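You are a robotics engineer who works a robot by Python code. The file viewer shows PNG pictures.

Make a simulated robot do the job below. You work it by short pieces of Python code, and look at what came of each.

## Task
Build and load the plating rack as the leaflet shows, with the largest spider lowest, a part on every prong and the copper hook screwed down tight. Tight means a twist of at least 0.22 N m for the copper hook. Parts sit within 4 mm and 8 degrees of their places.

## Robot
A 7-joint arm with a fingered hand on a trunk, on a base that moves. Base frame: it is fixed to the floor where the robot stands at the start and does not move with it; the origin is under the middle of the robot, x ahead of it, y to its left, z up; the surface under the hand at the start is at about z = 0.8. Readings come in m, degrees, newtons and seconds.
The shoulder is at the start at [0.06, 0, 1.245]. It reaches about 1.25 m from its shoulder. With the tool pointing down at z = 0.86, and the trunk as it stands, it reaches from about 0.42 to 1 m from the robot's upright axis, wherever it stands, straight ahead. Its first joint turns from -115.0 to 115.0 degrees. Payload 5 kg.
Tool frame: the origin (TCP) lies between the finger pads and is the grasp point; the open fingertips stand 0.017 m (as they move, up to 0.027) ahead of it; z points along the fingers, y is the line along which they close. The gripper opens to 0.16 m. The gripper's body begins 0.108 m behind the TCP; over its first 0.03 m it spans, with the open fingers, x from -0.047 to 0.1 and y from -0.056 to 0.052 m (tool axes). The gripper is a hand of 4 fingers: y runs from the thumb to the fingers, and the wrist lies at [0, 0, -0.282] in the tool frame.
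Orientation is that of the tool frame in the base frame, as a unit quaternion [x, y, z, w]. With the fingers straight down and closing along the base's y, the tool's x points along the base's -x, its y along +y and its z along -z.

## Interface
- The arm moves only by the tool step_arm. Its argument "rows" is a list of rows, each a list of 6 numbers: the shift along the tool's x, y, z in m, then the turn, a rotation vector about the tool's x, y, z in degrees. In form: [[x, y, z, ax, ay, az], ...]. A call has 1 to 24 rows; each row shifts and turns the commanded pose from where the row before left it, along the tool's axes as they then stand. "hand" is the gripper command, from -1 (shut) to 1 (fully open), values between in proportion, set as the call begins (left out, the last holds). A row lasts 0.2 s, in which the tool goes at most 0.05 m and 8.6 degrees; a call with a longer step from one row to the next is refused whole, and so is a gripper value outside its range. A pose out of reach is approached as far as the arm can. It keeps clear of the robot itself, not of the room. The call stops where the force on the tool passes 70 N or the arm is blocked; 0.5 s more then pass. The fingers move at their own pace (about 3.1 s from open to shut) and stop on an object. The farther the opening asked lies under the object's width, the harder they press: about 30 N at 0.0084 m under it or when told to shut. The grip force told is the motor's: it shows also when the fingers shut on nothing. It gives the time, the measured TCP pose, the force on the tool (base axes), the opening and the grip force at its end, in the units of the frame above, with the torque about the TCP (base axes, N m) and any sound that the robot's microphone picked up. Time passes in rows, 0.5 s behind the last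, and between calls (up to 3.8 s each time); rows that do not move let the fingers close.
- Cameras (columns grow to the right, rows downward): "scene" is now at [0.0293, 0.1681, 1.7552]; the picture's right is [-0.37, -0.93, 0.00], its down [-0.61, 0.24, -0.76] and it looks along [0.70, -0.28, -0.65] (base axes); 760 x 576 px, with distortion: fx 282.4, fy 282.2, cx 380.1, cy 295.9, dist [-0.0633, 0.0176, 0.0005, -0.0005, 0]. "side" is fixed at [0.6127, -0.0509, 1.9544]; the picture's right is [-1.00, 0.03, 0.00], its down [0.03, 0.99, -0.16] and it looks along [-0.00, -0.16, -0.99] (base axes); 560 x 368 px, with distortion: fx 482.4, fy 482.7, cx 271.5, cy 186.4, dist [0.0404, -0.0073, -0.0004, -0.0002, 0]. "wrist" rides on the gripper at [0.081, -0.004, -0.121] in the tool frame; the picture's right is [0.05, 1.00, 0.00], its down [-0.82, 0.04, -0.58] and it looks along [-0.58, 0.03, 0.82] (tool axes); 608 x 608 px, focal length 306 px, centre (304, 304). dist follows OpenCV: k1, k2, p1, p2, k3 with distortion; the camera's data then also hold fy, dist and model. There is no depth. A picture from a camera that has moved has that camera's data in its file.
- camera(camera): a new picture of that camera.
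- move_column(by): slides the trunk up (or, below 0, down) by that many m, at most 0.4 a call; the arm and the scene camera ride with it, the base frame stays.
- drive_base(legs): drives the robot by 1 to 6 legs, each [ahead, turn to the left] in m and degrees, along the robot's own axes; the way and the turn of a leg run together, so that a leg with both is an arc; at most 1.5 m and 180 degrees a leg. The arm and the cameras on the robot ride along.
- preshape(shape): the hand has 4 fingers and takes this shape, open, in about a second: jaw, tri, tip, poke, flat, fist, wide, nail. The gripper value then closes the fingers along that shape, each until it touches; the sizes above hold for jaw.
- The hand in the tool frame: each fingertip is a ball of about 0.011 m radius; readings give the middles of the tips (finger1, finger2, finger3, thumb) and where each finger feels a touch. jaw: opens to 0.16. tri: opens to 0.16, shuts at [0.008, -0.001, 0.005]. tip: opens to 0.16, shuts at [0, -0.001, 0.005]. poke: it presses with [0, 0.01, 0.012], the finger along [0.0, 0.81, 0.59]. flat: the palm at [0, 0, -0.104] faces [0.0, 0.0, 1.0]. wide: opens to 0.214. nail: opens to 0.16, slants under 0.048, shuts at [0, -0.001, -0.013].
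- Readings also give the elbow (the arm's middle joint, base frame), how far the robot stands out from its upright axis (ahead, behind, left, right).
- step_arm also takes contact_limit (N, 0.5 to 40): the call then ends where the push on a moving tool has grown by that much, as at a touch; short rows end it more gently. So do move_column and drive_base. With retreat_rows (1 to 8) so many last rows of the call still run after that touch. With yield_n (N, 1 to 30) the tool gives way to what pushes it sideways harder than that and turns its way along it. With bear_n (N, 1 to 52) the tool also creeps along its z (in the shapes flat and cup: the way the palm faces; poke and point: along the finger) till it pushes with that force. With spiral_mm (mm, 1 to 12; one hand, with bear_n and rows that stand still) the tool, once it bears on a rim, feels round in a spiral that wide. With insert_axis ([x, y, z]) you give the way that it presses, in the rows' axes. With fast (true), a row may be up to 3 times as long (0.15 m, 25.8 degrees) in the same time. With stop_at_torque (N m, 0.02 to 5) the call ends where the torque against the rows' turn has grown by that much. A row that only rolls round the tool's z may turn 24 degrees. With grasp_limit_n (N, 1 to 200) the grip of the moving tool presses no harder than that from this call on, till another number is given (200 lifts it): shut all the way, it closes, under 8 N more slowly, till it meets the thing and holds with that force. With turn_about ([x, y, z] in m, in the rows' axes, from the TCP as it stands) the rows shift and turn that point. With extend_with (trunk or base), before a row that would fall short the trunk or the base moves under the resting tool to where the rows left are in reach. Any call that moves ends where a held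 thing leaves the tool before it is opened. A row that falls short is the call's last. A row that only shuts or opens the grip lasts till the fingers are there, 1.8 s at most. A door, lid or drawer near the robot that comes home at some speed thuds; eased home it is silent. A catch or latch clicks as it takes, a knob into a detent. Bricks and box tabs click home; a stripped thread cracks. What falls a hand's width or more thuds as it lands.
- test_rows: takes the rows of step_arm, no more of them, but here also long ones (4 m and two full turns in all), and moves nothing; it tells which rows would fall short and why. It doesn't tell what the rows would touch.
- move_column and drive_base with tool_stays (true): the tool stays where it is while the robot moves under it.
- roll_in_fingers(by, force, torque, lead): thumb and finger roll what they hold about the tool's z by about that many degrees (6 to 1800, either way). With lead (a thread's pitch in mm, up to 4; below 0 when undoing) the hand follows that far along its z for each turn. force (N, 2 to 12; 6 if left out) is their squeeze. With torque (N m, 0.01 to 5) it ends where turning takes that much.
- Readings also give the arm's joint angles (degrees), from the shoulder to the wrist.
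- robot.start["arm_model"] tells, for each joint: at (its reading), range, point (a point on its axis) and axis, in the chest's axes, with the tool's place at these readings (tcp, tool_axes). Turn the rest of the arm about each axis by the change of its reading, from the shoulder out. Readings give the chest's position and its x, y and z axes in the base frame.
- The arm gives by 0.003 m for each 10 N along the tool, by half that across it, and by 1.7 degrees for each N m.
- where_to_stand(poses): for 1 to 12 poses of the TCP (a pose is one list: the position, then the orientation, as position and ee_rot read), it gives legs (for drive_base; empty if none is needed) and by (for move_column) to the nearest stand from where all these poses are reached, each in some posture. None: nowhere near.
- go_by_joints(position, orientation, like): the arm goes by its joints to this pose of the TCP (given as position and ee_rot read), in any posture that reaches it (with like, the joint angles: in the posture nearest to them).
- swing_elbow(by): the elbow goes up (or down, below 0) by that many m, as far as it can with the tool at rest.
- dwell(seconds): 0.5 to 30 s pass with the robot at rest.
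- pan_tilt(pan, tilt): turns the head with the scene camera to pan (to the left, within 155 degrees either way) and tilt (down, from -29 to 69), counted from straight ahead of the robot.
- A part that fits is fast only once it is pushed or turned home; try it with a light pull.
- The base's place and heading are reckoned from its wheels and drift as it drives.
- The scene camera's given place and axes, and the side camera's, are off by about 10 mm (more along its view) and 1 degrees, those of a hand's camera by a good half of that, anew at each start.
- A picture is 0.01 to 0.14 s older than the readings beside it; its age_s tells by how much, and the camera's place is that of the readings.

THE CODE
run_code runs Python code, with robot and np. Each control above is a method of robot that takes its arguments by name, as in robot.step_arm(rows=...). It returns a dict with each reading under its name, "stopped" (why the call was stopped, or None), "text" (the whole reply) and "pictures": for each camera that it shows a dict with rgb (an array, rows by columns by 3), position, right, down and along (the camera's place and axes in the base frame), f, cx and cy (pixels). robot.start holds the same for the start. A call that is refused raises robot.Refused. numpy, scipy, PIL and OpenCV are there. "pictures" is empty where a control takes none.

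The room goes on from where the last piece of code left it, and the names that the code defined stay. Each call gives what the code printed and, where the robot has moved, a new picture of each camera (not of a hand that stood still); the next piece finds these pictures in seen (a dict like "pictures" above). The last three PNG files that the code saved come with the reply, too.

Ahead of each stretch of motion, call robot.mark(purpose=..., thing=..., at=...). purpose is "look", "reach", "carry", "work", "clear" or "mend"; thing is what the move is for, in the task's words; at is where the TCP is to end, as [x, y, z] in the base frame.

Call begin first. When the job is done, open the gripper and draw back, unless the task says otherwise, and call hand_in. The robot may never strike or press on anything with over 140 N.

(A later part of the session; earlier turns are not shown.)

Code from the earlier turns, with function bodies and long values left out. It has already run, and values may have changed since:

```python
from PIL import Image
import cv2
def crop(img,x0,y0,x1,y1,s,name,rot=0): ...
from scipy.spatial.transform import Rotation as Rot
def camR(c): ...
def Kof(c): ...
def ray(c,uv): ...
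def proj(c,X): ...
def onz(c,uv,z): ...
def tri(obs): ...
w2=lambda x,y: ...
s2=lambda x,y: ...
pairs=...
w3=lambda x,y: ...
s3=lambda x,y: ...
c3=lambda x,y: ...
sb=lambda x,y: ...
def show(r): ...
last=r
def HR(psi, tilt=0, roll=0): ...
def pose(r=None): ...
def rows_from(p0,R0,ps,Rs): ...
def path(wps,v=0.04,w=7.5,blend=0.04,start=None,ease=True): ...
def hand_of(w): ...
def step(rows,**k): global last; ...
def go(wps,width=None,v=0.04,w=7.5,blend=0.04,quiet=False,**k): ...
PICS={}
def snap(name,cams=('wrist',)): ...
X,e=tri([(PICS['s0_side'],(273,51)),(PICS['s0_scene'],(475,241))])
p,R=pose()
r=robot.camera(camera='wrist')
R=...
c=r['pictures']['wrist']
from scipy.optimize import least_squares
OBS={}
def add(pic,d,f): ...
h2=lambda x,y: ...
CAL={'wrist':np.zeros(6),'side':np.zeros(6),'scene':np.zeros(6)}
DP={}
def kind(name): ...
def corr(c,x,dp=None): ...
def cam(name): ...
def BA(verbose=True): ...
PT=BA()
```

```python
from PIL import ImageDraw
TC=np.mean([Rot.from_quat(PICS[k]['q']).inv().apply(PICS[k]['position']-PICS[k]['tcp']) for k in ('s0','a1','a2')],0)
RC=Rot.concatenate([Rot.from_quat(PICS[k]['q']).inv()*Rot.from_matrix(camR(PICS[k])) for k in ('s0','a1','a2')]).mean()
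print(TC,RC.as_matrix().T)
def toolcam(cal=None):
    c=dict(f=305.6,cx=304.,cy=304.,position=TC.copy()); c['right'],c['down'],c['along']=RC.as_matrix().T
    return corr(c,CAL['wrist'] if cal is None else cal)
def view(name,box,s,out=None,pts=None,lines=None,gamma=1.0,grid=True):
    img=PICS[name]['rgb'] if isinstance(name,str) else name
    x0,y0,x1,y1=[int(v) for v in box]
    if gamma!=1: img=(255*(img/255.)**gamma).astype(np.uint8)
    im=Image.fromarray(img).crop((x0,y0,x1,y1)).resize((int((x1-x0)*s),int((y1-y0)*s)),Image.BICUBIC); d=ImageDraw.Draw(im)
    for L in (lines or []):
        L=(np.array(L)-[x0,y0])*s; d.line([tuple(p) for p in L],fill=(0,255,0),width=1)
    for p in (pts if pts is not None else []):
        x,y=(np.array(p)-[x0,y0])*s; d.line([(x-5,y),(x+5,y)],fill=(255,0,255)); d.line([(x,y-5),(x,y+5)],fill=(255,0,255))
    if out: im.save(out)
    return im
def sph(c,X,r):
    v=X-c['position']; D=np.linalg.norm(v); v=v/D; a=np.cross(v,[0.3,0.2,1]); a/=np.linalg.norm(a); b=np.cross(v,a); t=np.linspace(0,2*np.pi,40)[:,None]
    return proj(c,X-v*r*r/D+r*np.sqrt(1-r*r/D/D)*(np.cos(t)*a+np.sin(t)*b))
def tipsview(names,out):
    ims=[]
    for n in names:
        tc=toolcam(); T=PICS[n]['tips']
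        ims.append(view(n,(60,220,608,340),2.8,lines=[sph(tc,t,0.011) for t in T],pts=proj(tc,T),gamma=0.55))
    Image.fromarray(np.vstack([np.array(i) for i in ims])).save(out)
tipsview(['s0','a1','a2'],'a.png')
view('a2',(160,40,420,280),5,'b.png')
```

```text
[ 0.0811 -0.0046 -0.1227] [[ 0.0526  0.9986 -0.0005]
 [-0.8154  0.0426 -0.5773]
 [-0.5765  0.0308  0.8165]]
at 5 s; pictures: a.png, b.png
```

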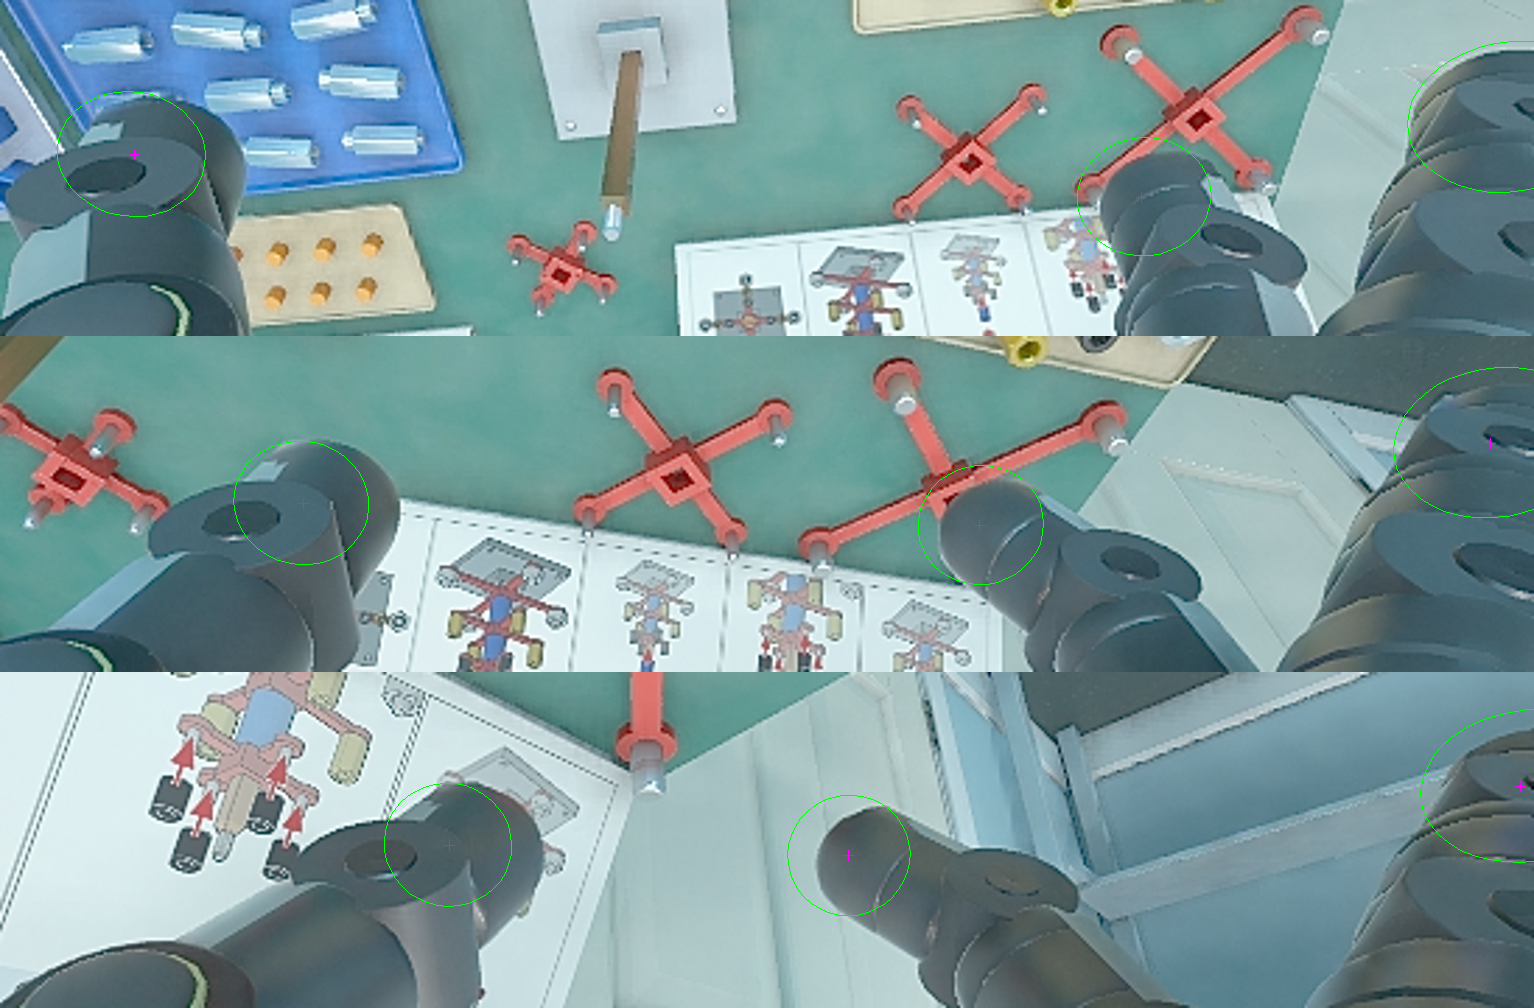

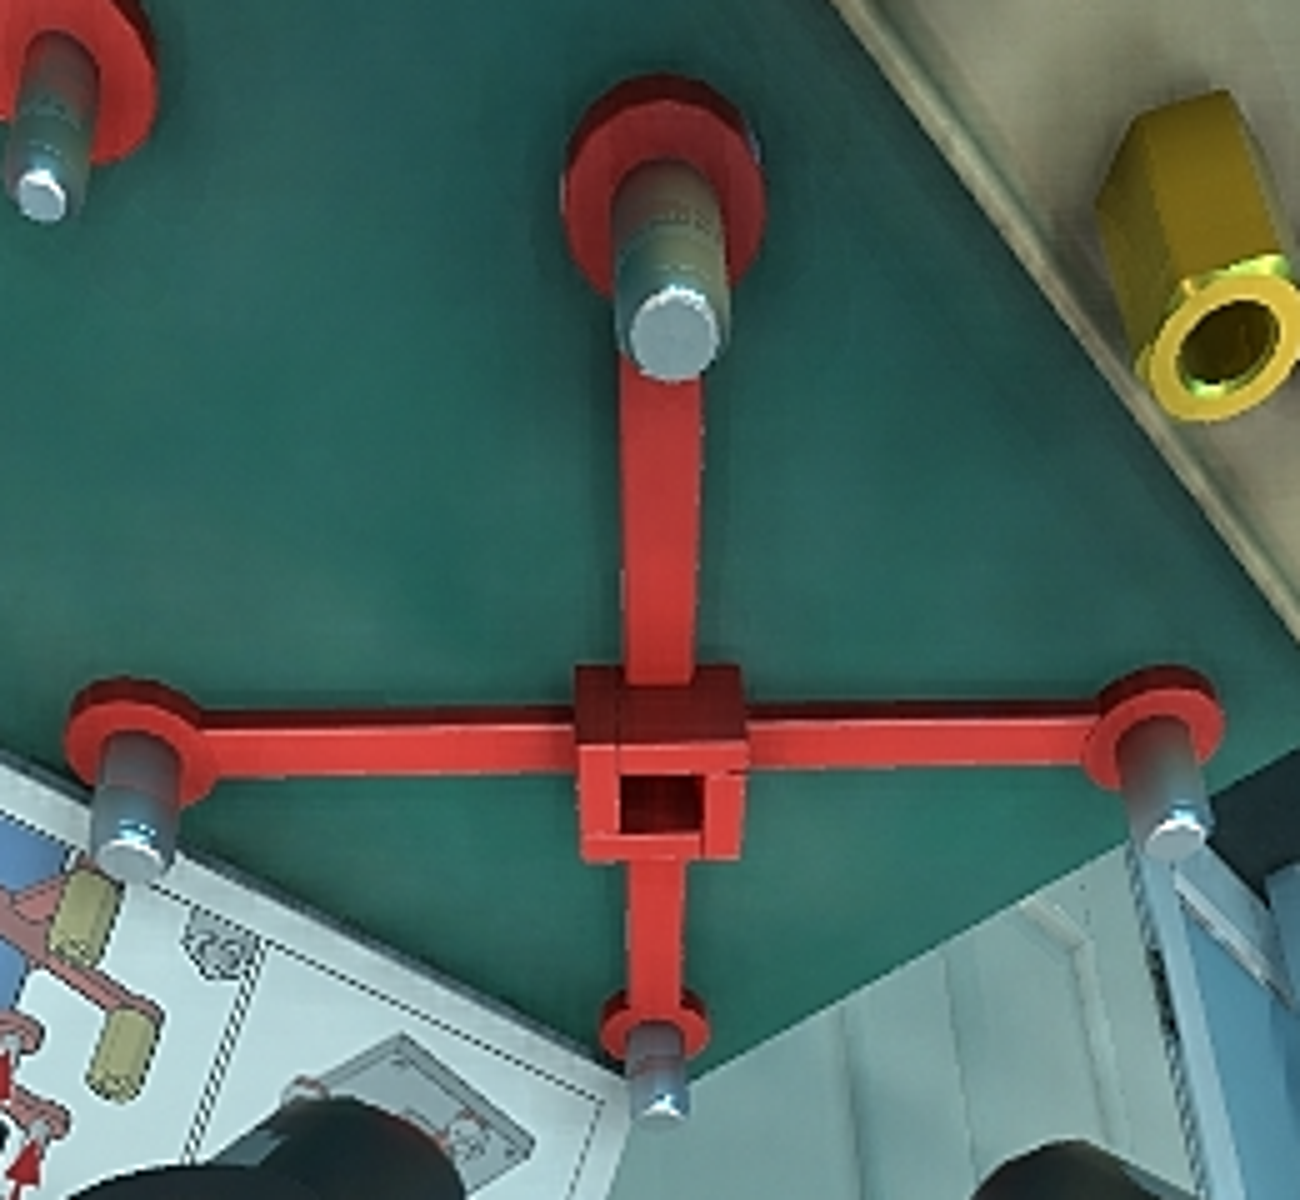

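```python
lib=r'''
from scipy.ndimage import map_coordinates, gaussian_filter
class Pr:
    """convex prism; n=0 round. r = half width across flats. hole=(n,r)"""
    def __init__(s,c,yaw,n,r,z0,z1,hole=None,ry=None,R=None,top=True,side=True,bot=True,ch=0):
        s.__dict__.update(locals()); s.c=np.array(c if len(c)==3 else [c[0],c[1],0.],float)
        cy,sy=np.cos(np.radians(yaw)),np.sin(np.radians(yaw)); s.M=np.array([[cy,-sy,0],[sy,cy,0],[0,0,1.]])
        if R is not None: s.M=R@s.M
    def poly(s,n,r,ry=None):
        if ry is not None: return np.array([[r,-ry],[r,ry],[-r,ry],[-r,-ry]])
        m=n or 32; a=(np.arange(m)-.5)*2*np.pi/m; rr=r/np.cos(np.pi/m) if n else r
        return rr*np.c_[np.cos(a),np.sin(a)]
    def segs(s,cp):
        """all segments (fixed count) + visibility"""
        l=(cp-s.c)@s.M; V=s.poly(s.n,s.r,s.ry); m=len(V); V2=np.roll(V,-1,0); E=V2-V; N=np.c_[E[:,1],-E[:,0]]
        fv=((l[:2]-V)*N).sum(1)>0; z=lambda P,h:np.c_[P,np.full(len(P),h)]
        A=[];B=[];vis=[]
        def addl(a,b,v,k):
            for i in range(k):
                A.append(a+(b-a)*(i+.15)/k);B.append(a+(b-a)*(i+.85)/k);vis.append(v)
        k=4 if s.n else 1
        if s.ch and s.n==0: Vt=s.poly(0,s.r-s.ch); addl(z(Vt,s.z1),z(np.roll(Vt,-1,0),s.z1),np.full(m,s.top),k)
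        else: addl(z(V,s.z1),z(V2,s.z1),(fv|(l[2]>s.z1))&s.top,k)
        addl(z(V,s.z0),z(V2,s.z0),fv&s.bot,k)
        if s.n: addl(z(V,s.z0),z(V,s.z1),(fv|np.roll(fv,1))&s.side,4)
        else:
            d=np.hypot(l[0],l[1]); a0=np.arctan2(l[1],l[0]); da=np.arccos(min(1,s.r/d)); T=s.r*np.array([[np.cos(a0+da),np.sin(a0+da)],[np.cos(a0-da),np.sin(a0-da)]])
            addl(z(T,s.z0),z(T,s.z1-2*s.ch),np.full(2,s.side),6)
        if s.hole:
            H=s.poly(*s.hole); addl(z(H,s.z1),z(np.roll(H,-1,0),s.z1),np.full(len(H),l[2]>s.z1),4 if s.hole[0] else 1)
        return np.vstack(A)@s.M.T+s.c,np.vstack(B)@s.M.T+s.c,np.concatenate(vis)
    def blocks(s,cp,X,eps=3e-4):
        o=(cp-s.c)@s.M; D=(X-s.c)@s.M-o; V=s.poly(s.n,s.r,s.ry); E=np.roll(V,-1,0)-V; N=np.c_[E[:,1],-E[:,0]]; N/=np.linalg.norm(N,axis=1)[:,None]
        Nn=np.vstack([np.c_[N,np.zeros(len(N))],[0,0,1],[0,0,-1]]); dd=np.r_[(N*V).sum(1),s.z1,-s.z0]-eps
        den=D@Nn.T; num=dd-Nn@o
        with np.errstate(divide='ignore',invalid='ignore'): t=num/den
        te=np.where(den<0,t,-np.inf).max(1); tx=np.where(den>0,t,np.inf).min(1)
        return (te<tx)&(te<1)&(tx>0)
def fproj(c,X):
    Xc=(X-c['position'])@np.array([c['right'],c['down'],c['along']]).T; z=np.maximum(Xc[:,2],1e-3); x=Xc[:,0]/z;y=Xc[:,1]/z
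    if 'dist' in c:
        k1,k2,p1,p2,k3=c['dist']; r2=x*x+y*y; g=1+k1*r2+k2*r2*r2
        x,y=x*g+2*p1*x*y+p2*(r2+2*x*x),y*g+p1*(r2+2*y*y)+2*p2*x*y
    return np.c_[c['f']*x+c['cx'],c.get('fy',c['f'])*y+c['cy']]
def allsegs(prs,cp):
    o=[p.segs(cp) for p in prs]; return np.vstack([a[0] for a in o]),np.vstack([a[1] for a in o]),np.concatenate([a[2] for a in o])
def visible(prs,c,occ=(),mask=None):
    A,B,v=allsegs(prs,c['position']); M=(A+B)/2
    for p in list(prs)+list(occ):
        i=np.where(v)[0]; v[i[p.blocks(c['position'],M[i])]]=False
    uv=fproj(c,M); h,w=c['rgb'].shape[:2]; v&=(uv[:,0]>4)&(uv[:,1]>4)&(uv[:,0]<w-4)&(uv[:,1]<h-4)&((M-c['position'])@c['along']>0.02)
    if mask is not None:
        i=np.where(v)[0]; v[i[mask[uv[i,1].astype(int),uv[i,0].astype(int)]]]=False
    return A,B,v
def match(c,A,B,v,srch,thr=5):
    if '_g' not in c: c['_g']=gaussian_filter((c['rgb']/255.)**0.8*255,(0.6,0.6,0))
    g=c['_g']; i=np.where(v)[0]; a=fproj(c,A[i]); b=fproj(c,B[i]); m=(a+b)/2; t=b-a; L=np.linalg.norm(t,axis=1); t=t/np.maximum(L,1e-6)[:,None]; n=np.c_[-t[:,1],t[:,0]]
    s=np.arange(-srch-.75,srch+.76,.25); prof=0
    for f in (-.4,0,.4):
        Q=(m+t*(L*f)[:,None])[:,None,:]+s[None,:,None]*n[:,None,:]-.5
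        prof=prof+np.stack([map_coordinates(g[...,k],[Q[...,1],Q[...,0]],order=1,mode='nearest') for k in range(3)],-1)/3
    G=np.linalg.norm(prof[:,4:]-prof[:,:-4],axis=2); s=s[2:-2]
    pk=np.zeros_like(G); pk[:,1:-1]=np.where((G[:,1:-1]>=G[:,2:])&(G[:,1:-1]>=G[:,:-2]),G[:,1:-1],0)
    sc=np.minimum(pk,40)**.7*np.exp(-.5*(s/(srch*.8))**2); j=np.clip(sc.argmax(1),1,len(s)-2); r=np.arange(len(j)); g0,g1,g2=G[r,j-1],G[r,j],G[r,j+1]
    off=s[j]+.25*np.clip((g0-g2)/(2*np.minimum(g0-2*g1+g2,-1e-6)),-1,1); ok=(pk[r,j]>thr)&(L>.15)
    wt=np.sqrt(np.clip(L/2.5,0,1.5))*np.clip(g1/20,.3,1)
    return i[ok],(m+n*off[:,None])[ok],n[ok],wt[ok]
def efit(x0,free,model,camf,views,prior=None,sched=(4,2.5,1.5,1.2),masks={},occ=None,extra=None,verbose=True):
    """x0 dict; free {name:sd}; model(x,view)->prisms ; camf(x,view)->cam"""
    x=dict(x0); ks=list(free); sd=np.array([free[k] for k in ks]); pr=np.array([(prior or x0).get(k,x0[k]) for k in ks])
    def X(u): d=dict(x); d.update(zip(ks,pr+u*sd)); return d
    u=(np.array([x[k] for k in ks])-pr)/sd
    for srch in sched:
        M={}; d=X(u)
        for vw in views:
            c=camf(d,vw); prs=model(d,vw); A,B,v=visible(prs,c,occ(d,vw) if occ else (),masks.get(vw)); M[vw]=match(c,A,B,v,srch)
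        def f(u,det=False):
            d=X(u); o=[];D={}
            for vw in views:
                c=camf(d,vw); A,B,_=allsegs(model(d,vw),c['position']); i,m,n,wt=M[vw]
                e=((fproj(c,(A[i]+B[i])/2)-m)*n).sum(1); D[vw]=e; o.append(e*wt/.5)
            if det: return D
            return np.concatenate(o),np.concatenate([u]+([extra(d)] if extra else []))
        for it in range(3):
            e,p=f(u); h=1e-3; Js=[f(u+h*np.eye(len(u))[k]) for k in range(len(u))] if it==0 else Js
            if it==0: J=np.array([(a-e)/h for a,_ in Js]).T; Jp=np.array([(b-p)/h for _,b in Js]).T
            w=1/(1+(e/max(1,srch*.6))**2); H=J.T@(J*w[:,None])+Jp.T@Jp; u=u-np.linalg.solve(H,J.T@(w*e)+Jp.T@p)
    d=X(u); SD=dict(zip(ks,np.sqrt(np.diag(np.linalg.inv(H)))*sd))
    if verbose: print({vw:(len(e),round(float(np.median(abs(e))),2) if len(e) else None) for vw,e in f(u,True).items()})
    return d,SD
def overlay(c,prs,box,s,out=None,occ=(),mask=None,gamma=1.0,pts=None):
    A,B,v=visible(prs,c,occ,mask); a=fproj(c,A[v]);b=fproj(c,B[v])
    return view(c['rgb'],box,s,out,lines=[np.array([p,q]) for p,q in zip(a,b)],gamma=gamma,pts=pts)
def fingermask(name):
    im=PICS[name]['rgb'].astype(int); dark=(im.max(2)<75)&(abs(im[...,1]-im[...,0])<28)&(im[...,2]>=im[...,1]-6)&(im[...,2]>=im[...,0]-8)
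    dark[:225]=False
    d=cv2.morphologyEx(dark.astype(np.uint8),cv2.MORPH_OPEN,np.ones((9,9),np.uint8)); d=cv2.morphologyEx(d,cv2.MORPH_CLOSE,np.ones((15,15),np.uint8)); d[500:]=1
    return cv2.dilate(d,np.ones((7,7),np.uint8))>0
'''
exec(lib)
# fingertip constraints into the point BA
TIPOBS=[('s0',3,(174,163)),('s0',1,(1157,205)),('a1',3,(335,167)),('a1',1,(993,193)),('a2',3,(479,174)),('a2',1,(868,184))]
TIPOBS=[(n,i,np.array([60+u[0]/2.8,220+u[1]/2.8])) for n,i,u in TIPOBS]
def tipres(cal):
    tc=toolcam(cal); o=[]
    for n,i,u in TIPOBS:
        T=PICS[n]['tips'][i].copy(); T[0]=0; T[2]=0.006 if i==1 else 0.004
        o.append(fproj(tc,T[None])[0]-u)
    return np.concatenate(o)
s=least_squares(lambda x:np.r_[tipres(x)/2,x[:3]/.005,(x[3:]-np.radians([-.13,.03,-.3]))/.005],np.zeros(6),x_scale=1e-3)
print(s.x[:3]*1e3,np.degrees(s.x[3:]),tipres(s.x))
CAL0=s.x
```

```text
[ 0.0242  2.1518 -8.0423] [-0.147   0.0157 -0.251 ] [-0.675  -1.1776 -0.1703 -1.0035  0.2569  0.2473  1.338   0.4838 -0.2603  0.2336 -0.4603  1.4205]
at 5 s; pictures: none, as the robot has not moved
```

```python
def cams_from(x,vw):
    k=kind(vw); cal=np.array([x[f'{k}{i}'] for i in range(6)])
    dp=np.array([x.get(f'{vw}_d{i}',0.) for i in range(6)])
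    return corr(PICS[vw],cal,dp)
def spider(x,n,c=None,yaw=None,R=None):
    c=np.array([x[n+'x'],x[n+'y'],x['zt']]) if c is None else np.array(c); yaw=x[n+'a'] if yaw is None else yaw; Rm=np.eye(3) if R is None else R
    o=[Pr(c,yaw,4,x['hub'],0,x['hubh'],hole=(4,x['hole']),R=R,bot=False)]
    for k in range(4):
        a=np.radians(yaw+90*k); u=Rm@np.array([np.cos(a),np.sin(a),0]); r=x[n+'r']
        o.append(Pr(c+u*(r+x['hub'])/2,yaw+90*k,4,(r-x['hub'])/2,0,x['armh'],ry=x['armw'],R=R,side=False))
        o.append(Pr(c+u*r,0,0,x[n+'d'],0,x['armh'],R=R,side=False))
        o.append(Pr(c+u*r,0,0,x[n+'p'],x['armh'],x[n+'h'],R=R,ch=x['pch']))
    return o
def stand(x):
    c=(x['px'],x['py'],x['zt']); a=x['pa']
    return [Pr(c,a,4,x['plw'],0,x['plh'],side=False),Pr(c,a,4,x['bw'],x['plh'],x['bh']),Pr(c,a,4,x['pw'],x['bh'],x['ph']),Pr(c,0,0,x['sr'],x['ph'],x['sh'],ch=0.0008)]
def part(x,n,c=None,yaw=None,R=None):
    t=n[:2]; c=(x[n+'x'],x[n+'y'],x['zt']+x['tray']) if c is None else c; yaw=x.get(n+'a',0) if yaw is None else yaw
    if t in('sp','bk'): return [Pr(c,0,0,x[t+'R'],0,x[t+'H'],hole=(0,x[t+'r']),R=R)]
    return [Pr(c,yaw,6,x[t+'R'],0,x[t+'H'],hole=(0,x[t+'r']),R=R)]
PARTS=[f'nut{i}' for i in range(1,5)]+[f'br{i}' for i in range(1,5)]+[f'bk{i}' for i in range(1,5)]+['sp1','sp2','sp3']
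def scene0(x,vw): 
    o=stand(x)+spider(x,'L')+spider(x,'M')+spider(x,'S')
    for n in PARTS: o+=part(x,n)
    return o
x=dict(zt=0.802,tray=0.003,hub=0.012,hubh=0.016,hole=0.0065,armh=0.004,armw=0.0045,pch=0.001,Lr=0.078,Ld=0.011,Lp=0.005,Lh=0.022,Mr=0.0555,Md=0.009,Mp=0.003,Mh=0.022,Sr=0.036,Sd=0.009,Sp=0.0028,Sh=0.022,
 plw=0.059,plh=0.01,bw=0.018,bh=0.028,pw=0.006,ph=0.195,sr=0.004,sh=0.211,px=0.6707,py=-0.3648,pa=10,nuR=0.012,nuH=0.011,nur=0.006,brR=0.0085,brH=0.027,brr=0.0045,bkR=0.008,bkH=0.02,bkr=0.004,spR=0.0135,spH=0.041,spr=0.0095,
 Lx=0.6976,Ly=0.0024,La=55,Mx=0.7387,My=-0.1365,Ma=55,Sx=0.851,Sy=-0.4145,Sa=62)
for n in PARTS: x[n+'x'],x[n+'y']=PT[n][:2]
for k in ('wrist','side'):
    for i in range(6): x[f'{k}{i}']=CAL[k][i]
for vw in ('s0','a1','a2'):
    for i in range(6): x[f'{vw}_d{i}']=DP[vw][i]
MASK={n:fingermask(n) for n in ('s0','a1','a2')}
# hex yaw by search
def score(prs,c,mask=None):
    A,B,v=visible(prs,c,mask=mask)
    if v.sum()==0: return 0
    i,m,n,wt=match(c,A,B,v,1.5); e=((fproj(c,(A[i]+B[i])/2)-m)*n).sum(1); return (wt*np.exp(-(e/.7)**2)).sum()
for n in PARTS[:8]:
    sc=[sum(score(part(x,n,yaw=a),cams_from(x,vw)) for vw in ('s0','a1','a2')) for a in range(0,60,4)]
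    x[n+'a']=4.*np.argmax(sc); print(n,x[n+'a'],np.round(sc,0))
overlay(cams_from(x,'a1'),scene0(x,'a1'),(250,40,560,310),5,'a.png')
overlay(cams_from(x,'a1'),scene0(x,'a1'),(0,60,250,310),5,'b.png')
overlay(cams_from(x,'a2'),scene0(x,'a2'),(0,0,520,280),3,'c.png')
```

```text
nut1 4.0 [49. 51. 49. 46. 49. 46. 43. 44. 44. 47. 49. 45. 45. 47. 49.]
nut2 20.0 [35. 42. 44. 45. 43. 47. 45. 47. 47. 47. 45. 42. 41. 41. 37.]
nut3 16.0 [41. 38. 37. 41. 42. 36. 37. 37. 38. 36. 33. 36. 38. 40. 41.]
nut4 52.0 [54. 57. 57. 58. 53. 58. 61. 61. 65. 65. 62. 54. 62. 67. 61.]
br1 56.0 [43. 39. 35. 36. 39. 41. 38. 36. 37. 39. 40. 41. 41. 42. 45.]
br2 20.0 [35. 38. 41. 44. 41. 46. 43. 46. 46. 43. 42. 41. 38. 37. 36.]
br3 36.0 [37. 37. 42. 42. 43. 43. 45. 49. 50. 51. 46. 45. 42. 41. 39.]
br4 20.0 [48. 48. 52. 51. 55. 57. 52. 56. 52. 55. 55. 49. 48. 49. 44.]
at 5 s; pictures: a.png, b.png, c.png
```

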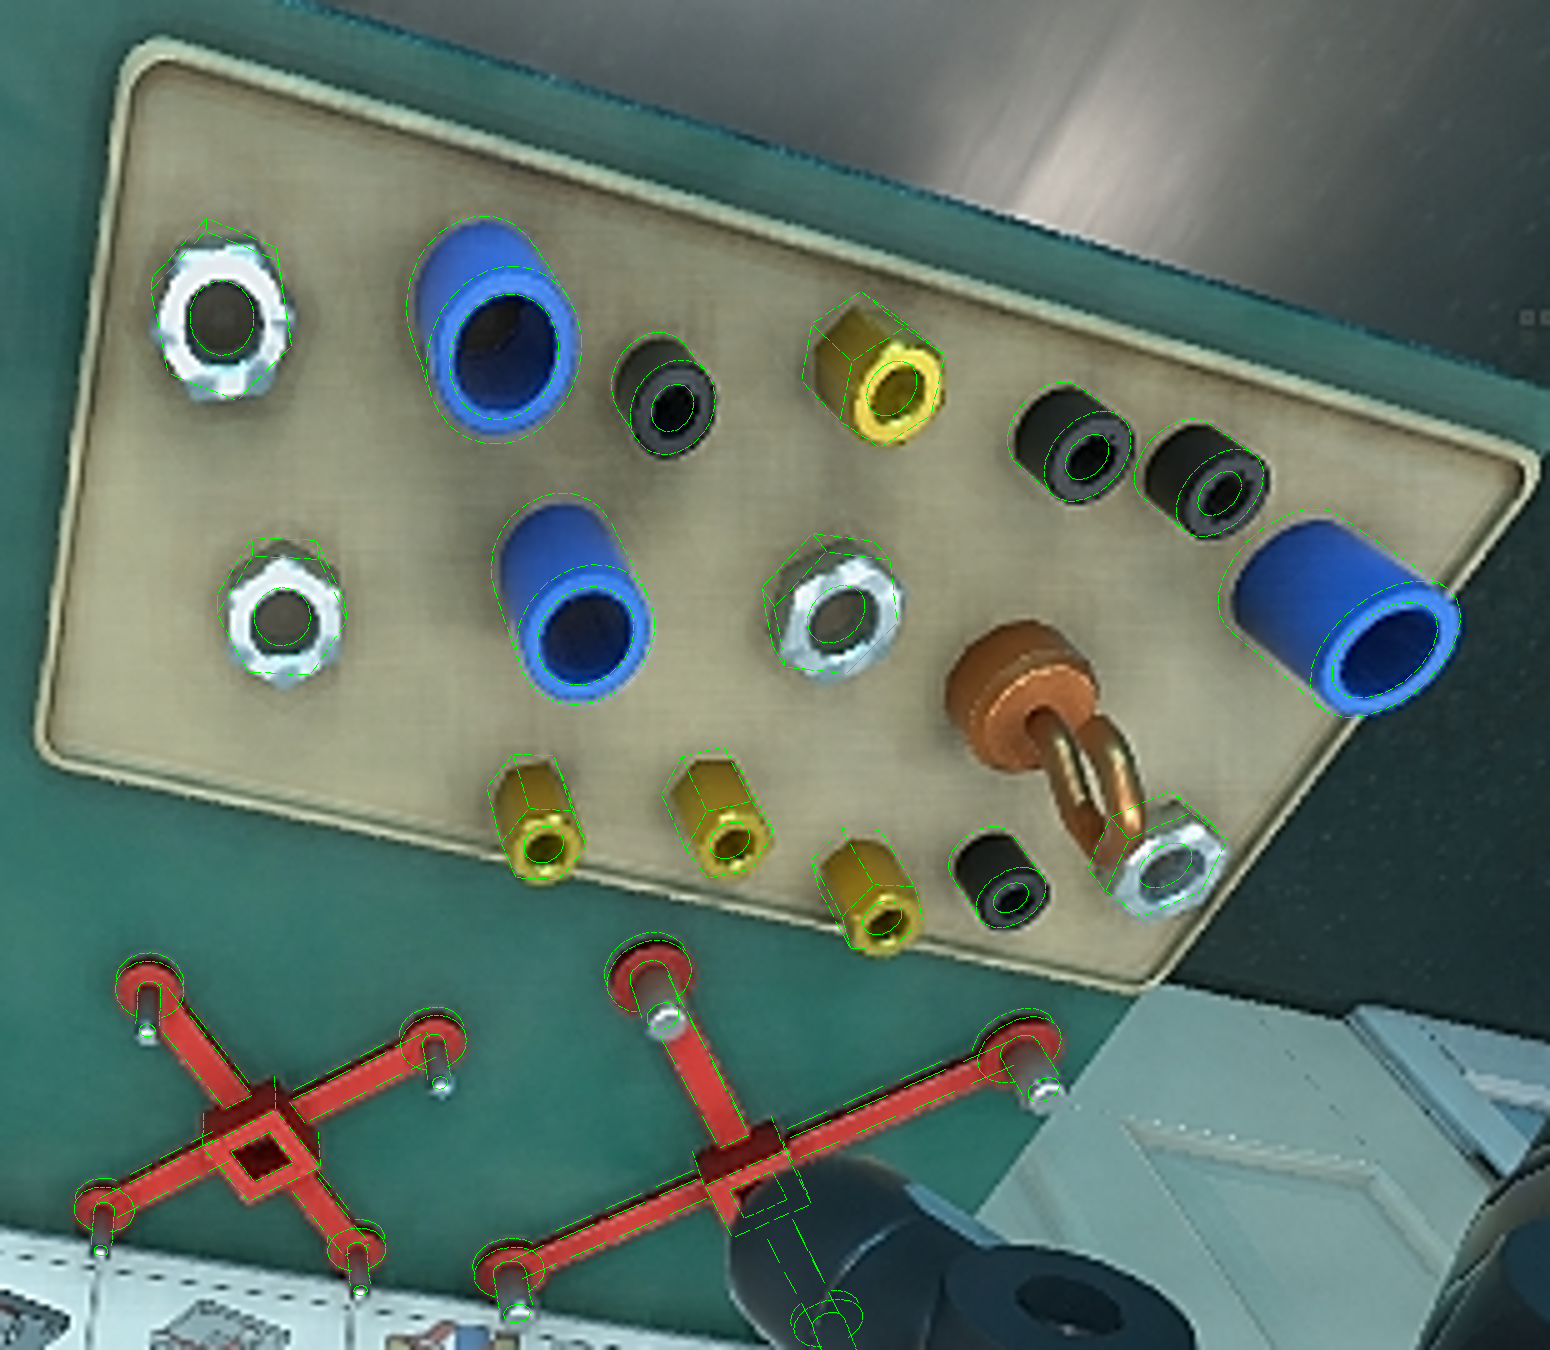

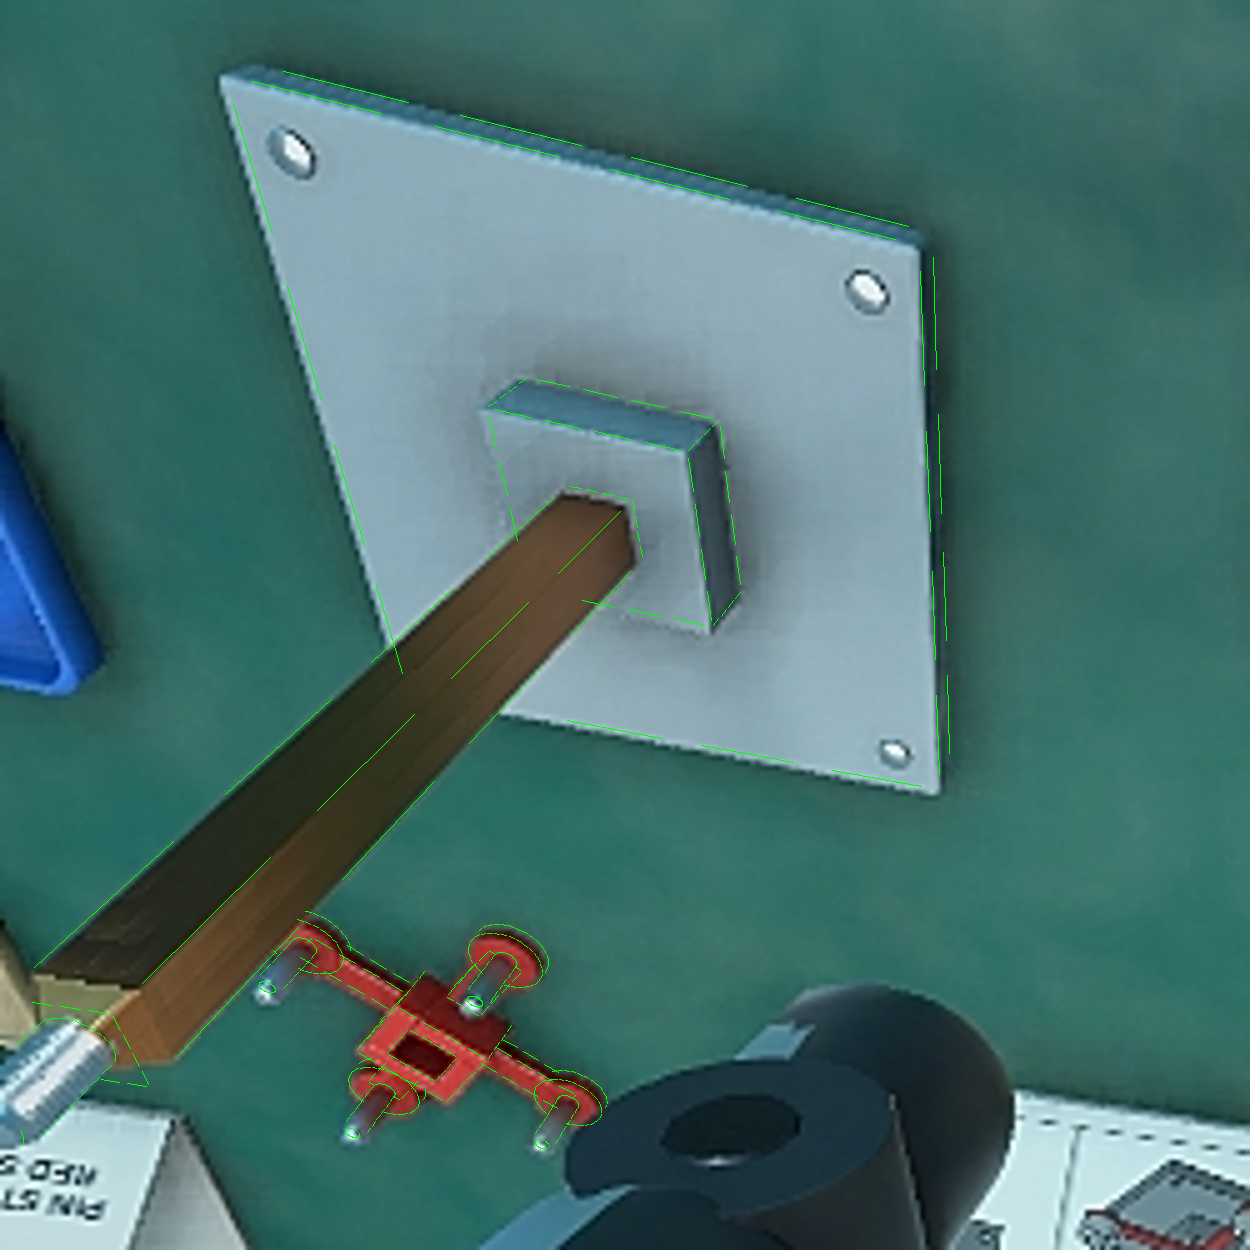

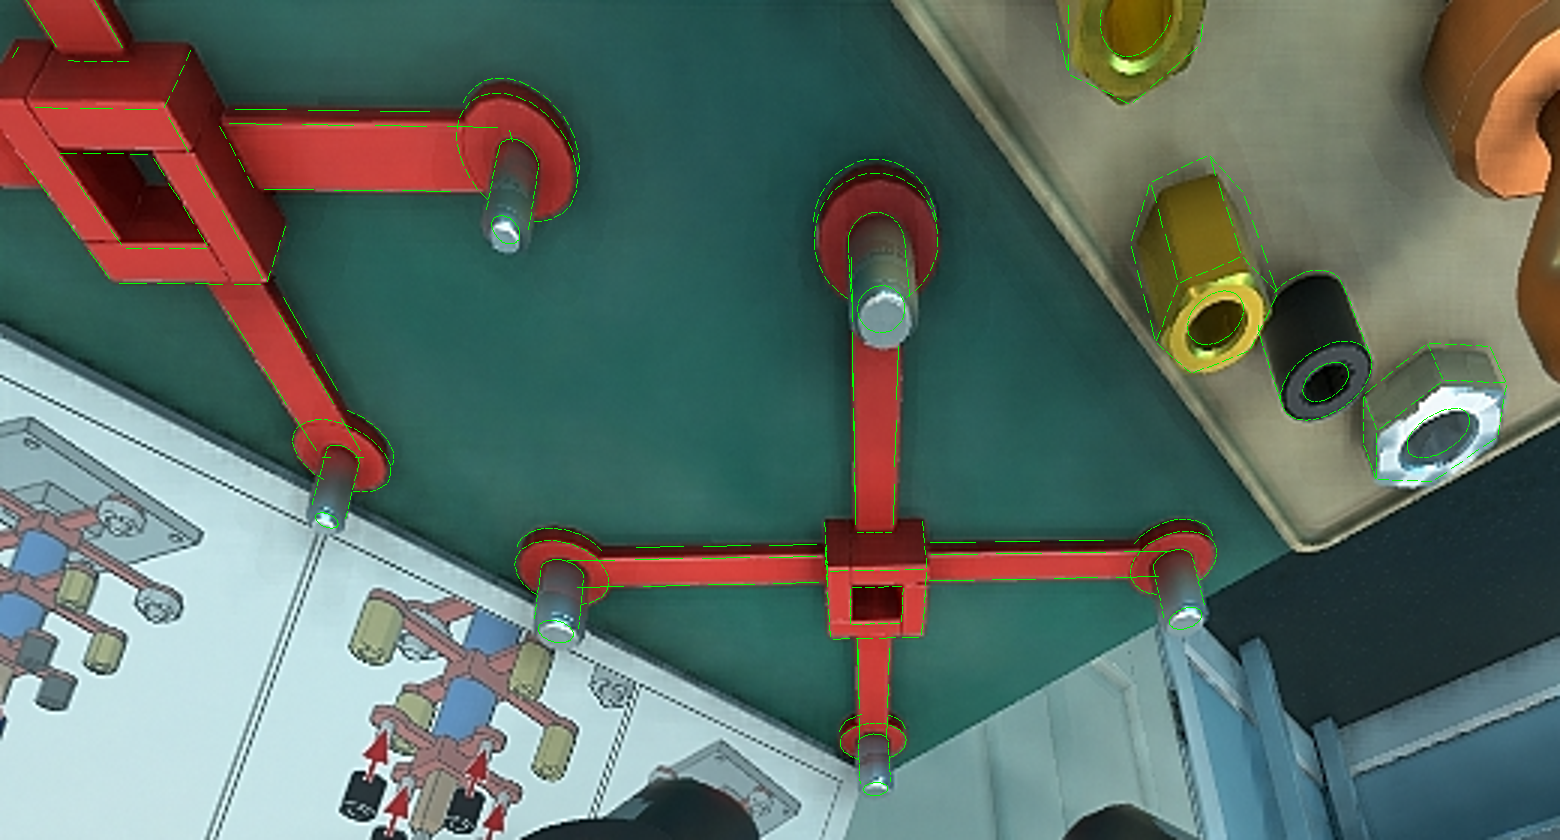

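```python
import time
def part(x,n,c=None,yaw=None,R=None):
    t=n[:2]; c=(x[n+'x'],x[n+'y'],x['zt']+x['tray']) if c is None else c; yaw=x.get(n+'a',0) if yaw is None else yaw
    if t in('sp','bk'): return [Pr(c,0,0,x[t+'R'],0,x[t+'H'],hole=(0,x[t+'r']),R=R)]
    ch=0.0008
    return [Pr(c,yaw,6,x[t+'R'],ch,x[t+'H']-ch,R=R,top=False),Pr(c,0,0,x[t+'T'],x[t+'H']-1e-5,x[t+'H'],hole=(0,x[t+'r']),R=R,side=False,bot=False)]
x.update(nuT=0.011,brT=0.0075,brR=0.008,brH=0.026,spR=0.013,spH=0.040,nuR=0.0115,nur=0.0068,ph=0.192,pw=0.0058,plh=0.009,plw=0.06,Lp=0.0054,Mp=0.0033,Sp=0.003,Lh=0.0225,Mh=0.0225,Sh=0.0225,zt=0.8025,pch=0.0013)
for n in PARTS[:8]:
    sc=[sum(score(part(x,n,yaw=a)[:1],cams_from(x,vw)) for vw in ('s0','a1','a2')) for a in range(0,60,4)]
    x[n+'a']=4.*np.argmax(sc); print(n,x[n+'a'],np.round(sc,0))
free={k:0.002 for k in x if not k.startswith(('wrist','side','s0_','a1_','a2_'))}
for k in free:
    if k[-1]=='a': free[k]=5
    if k[-1] in 'xy' and k!='tray' or k=='zt': free[k]=0.02
prior={}
for k,sp,sr in (('wrist',.005,.01),('side',.01,.017)):
    for i in range(6): free[f'{k}{i}']=sp if i<3 else sr; prior[f'{k}{i}']=0
for vw in ('s0','a1','a2'):
    for i in range(6): free[f'{vw}_d{i}']=0.0004 if i<3 else 0.001; prior[f'{vw}_d{i}']=0
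t0=time.time()
x1,SD=efit(x,free,scene0,cams_from,['s0','a1','a2','s0_side'],prior=prior,sched=(2.5,1.5,1.2),masks=MASK,extra=lambda d:tipres(np.array([d[f'wrist{i}'] for i in range(6)]))/2.5)
print(time.time()-t0)
def pp(x,SD,keys=None): print('; '.join(f"{k} {x[k]*(1 if k[-1]=='a' else 1e3):.2f}±{SD[k]*(1 if k[-1]=='a' else 1e3):.2f}" for k in (keys or SD)))
pp(x1,SD)
overlay(cams_from(x1,'a1'),scene0(x1,'a1'),(250,40,560,310),5,'a.png',mask=MASK['a1'])
overlay(cams_from(x1,'a1'),scene0(x1,'a1'),(0,60,250,310),5,'b.png',mask=MASK['a1'])
overlay(cams_from(x1,'a2'),scene0(x1,'a2'),(0,0,520,280),3,'c.png',mask=MASK['a2'])
```

```text
nut1 16.0 [11. 16. 16. 19. 20. 15. 15. 17. 17. 17. 15.  9.  9. 10. 10.]
nut2 52.0 [17. 20. 20. 19. 14. 14. 15. 15. 15. 15. 17. 19. 20. 21. 18.]
nut3 56.0 [22. 18. 18. 17. 15. 15. 15. 17. 16. 14. 13. 19. 19. 20. 22.]
nut4 56.0 [27. 25. 20. 18. 19. 16. 18. 20. 23. 23. 21. 18. 23. 25. 30.]
br1 16.0 [20. 20. 19. 21. 23. 21. 18. 17. 16. 16. 15. 14. 12. 14. 17.]
br2 32.0 [18. 17. 17. 18. 15. 18. 17. 23. 25. 24. 22. 20. 18. 17. 18.]
br3 24.0 [14. 14. 16. 19. 22. 24. 26. 20. 19. 23. 22. 20. 16. 15. 15.]
br4 16.0 [21. 28. 24. 25. 30. 21. 21. 22. 18. 22. 26. 25. 22. 21. 21.]
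{'s0': (2699, 0.19), 'a1': (2653, 0.2), 'a2': (987, 0.22), 's0_side': (2357, 0.25)}
39.508005142211914
zt 801.39±0.93; tray 3.59±0.26; hub 12.49±0.04; hubh 15.43±0.10; hole 6.41±0.05; armh 4.46±0.08; armw 4.94±0.04; pch 1.17±0.05; Lr 77.95±0.14; Ld 10.97±0.04; Lp 5.87±0.04; Lh 24.12±0.13; Mr 55.90±0.10; Md 8.49±0.04; Mp 3.36±0.04; Mh 24.08±0.16; Sr 35.81±0.13; Sd 8.58±0.11; Sp 3.11±0.12; Sh 23.07±0.37; plw 59.61±0.14; plh 10.74±0.41; bw 18.61±0.08; bh 28.75±0.41; pw 5.84±0.06; ph 192.74±0.41; sr 3.80±0.09; sh 211.37±0.66; px 672.29±0.80; py -370.16±0.71; pa 9.70±0.17; nuR 11.60±0.07; nuH 12.91±0.17; nur 7.19±0.06; brR 7.94±0.05; brH 25.80±0.18; brr 4.75±0.07; bkR 7.84±0.04; bkH 20.04±0.15; bkr 4.26±0.06; spR 12.41±0.04; spH 39.90±0.20; spr 8.92±0.06; Lx 700.60±0.63; Ly -0.04±0.72; La 54.64±0.11; Mx 741.48±0.66; My -140.56±0.71; Ma 54.60±0.12; Sx 853.78±1.02; Sy -420.43±0.96; Sa 62.39±0.18; nut1x 557.76±0.59; nut1y -225.35±0.56; nut2x 603.58±0.59; nut2y -193.00±0.58; nut3x 557.29±0.53; nut3y -82.49±0.57; nut4x 575.59±0.58; nut4y 30.38±0.66; br1x 516.92±0.52; br1y -105.98±0.56; br2x 622.29±0.58; br2y -120.10±0.60; br3x 604.70±0.55; br3y -81.18±0.60; br4x 608.13±0.56; br4y -34.86±0.62; bk1x 536.44±0.53; bk1y -140.73±0.55; bk2x 511.86±0.52; bk2y -60.03±0.58; bk3x 506.52±0.53; bk3y -29.88±0.59; bk4x 593.87±0.56; bk4y -4.79±0.64; sp1x 537.37±0.55; sp1y -180.25±0.54; sp2x 574.10±0.55; sp2y -141.34±0.56; sp3x 514.48±0.55; sp3y 10.55±0.62; nut1a 16.08±1.59; nut2a 52.33±1.59; nut3a 53.07±1.40; nut4a 51.33±0.86; br1a 14.48±1.41; br2a 34.87±2.06; br3a 24.03±1.75; br4a 12.11±0.69; nuT 12.03±0.05; brT 7.48±0.06; wrist0 0.40±0.49; wrist1 1.92±0.53; wrist2 -6.53±0.72; wrist3 -5.33±0.83; wrist4 -1.29±1.50; wrist5 -2.67±1.39; side0 -2.40±2.28; side1 -3.37±2.75; side2 -7.61±1.47; side3 2.20±2.36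; side4 6.29±1.96; side5 2.70±1.90; s0_d0 0.00±0.35; s0_d1 -0.58±0.35; s0_d2 0.29±0.35; s0_d3 -0.88±0.75; s0_d4 -0.45±0.75; s0_d5 -0.63±0.63; a1_d0 -0.06±0.27; a1_d1 0.88±0.28; a1_d2 -0.91±0.27; a1_d3 0.45±0.68; a1_d4 1.04±0.69; a1_d5 0.25±0.62; a2_d0 0.04±0.35; a2_d1 -0.28±0.36; a2_d2 0.61±0.36; a2_d3 0.43±0.77; a2_d4 -0.53±0.84; a2_d5 0.55±0.71
at 5 s; pictures: a.png, b.png, c.png
```

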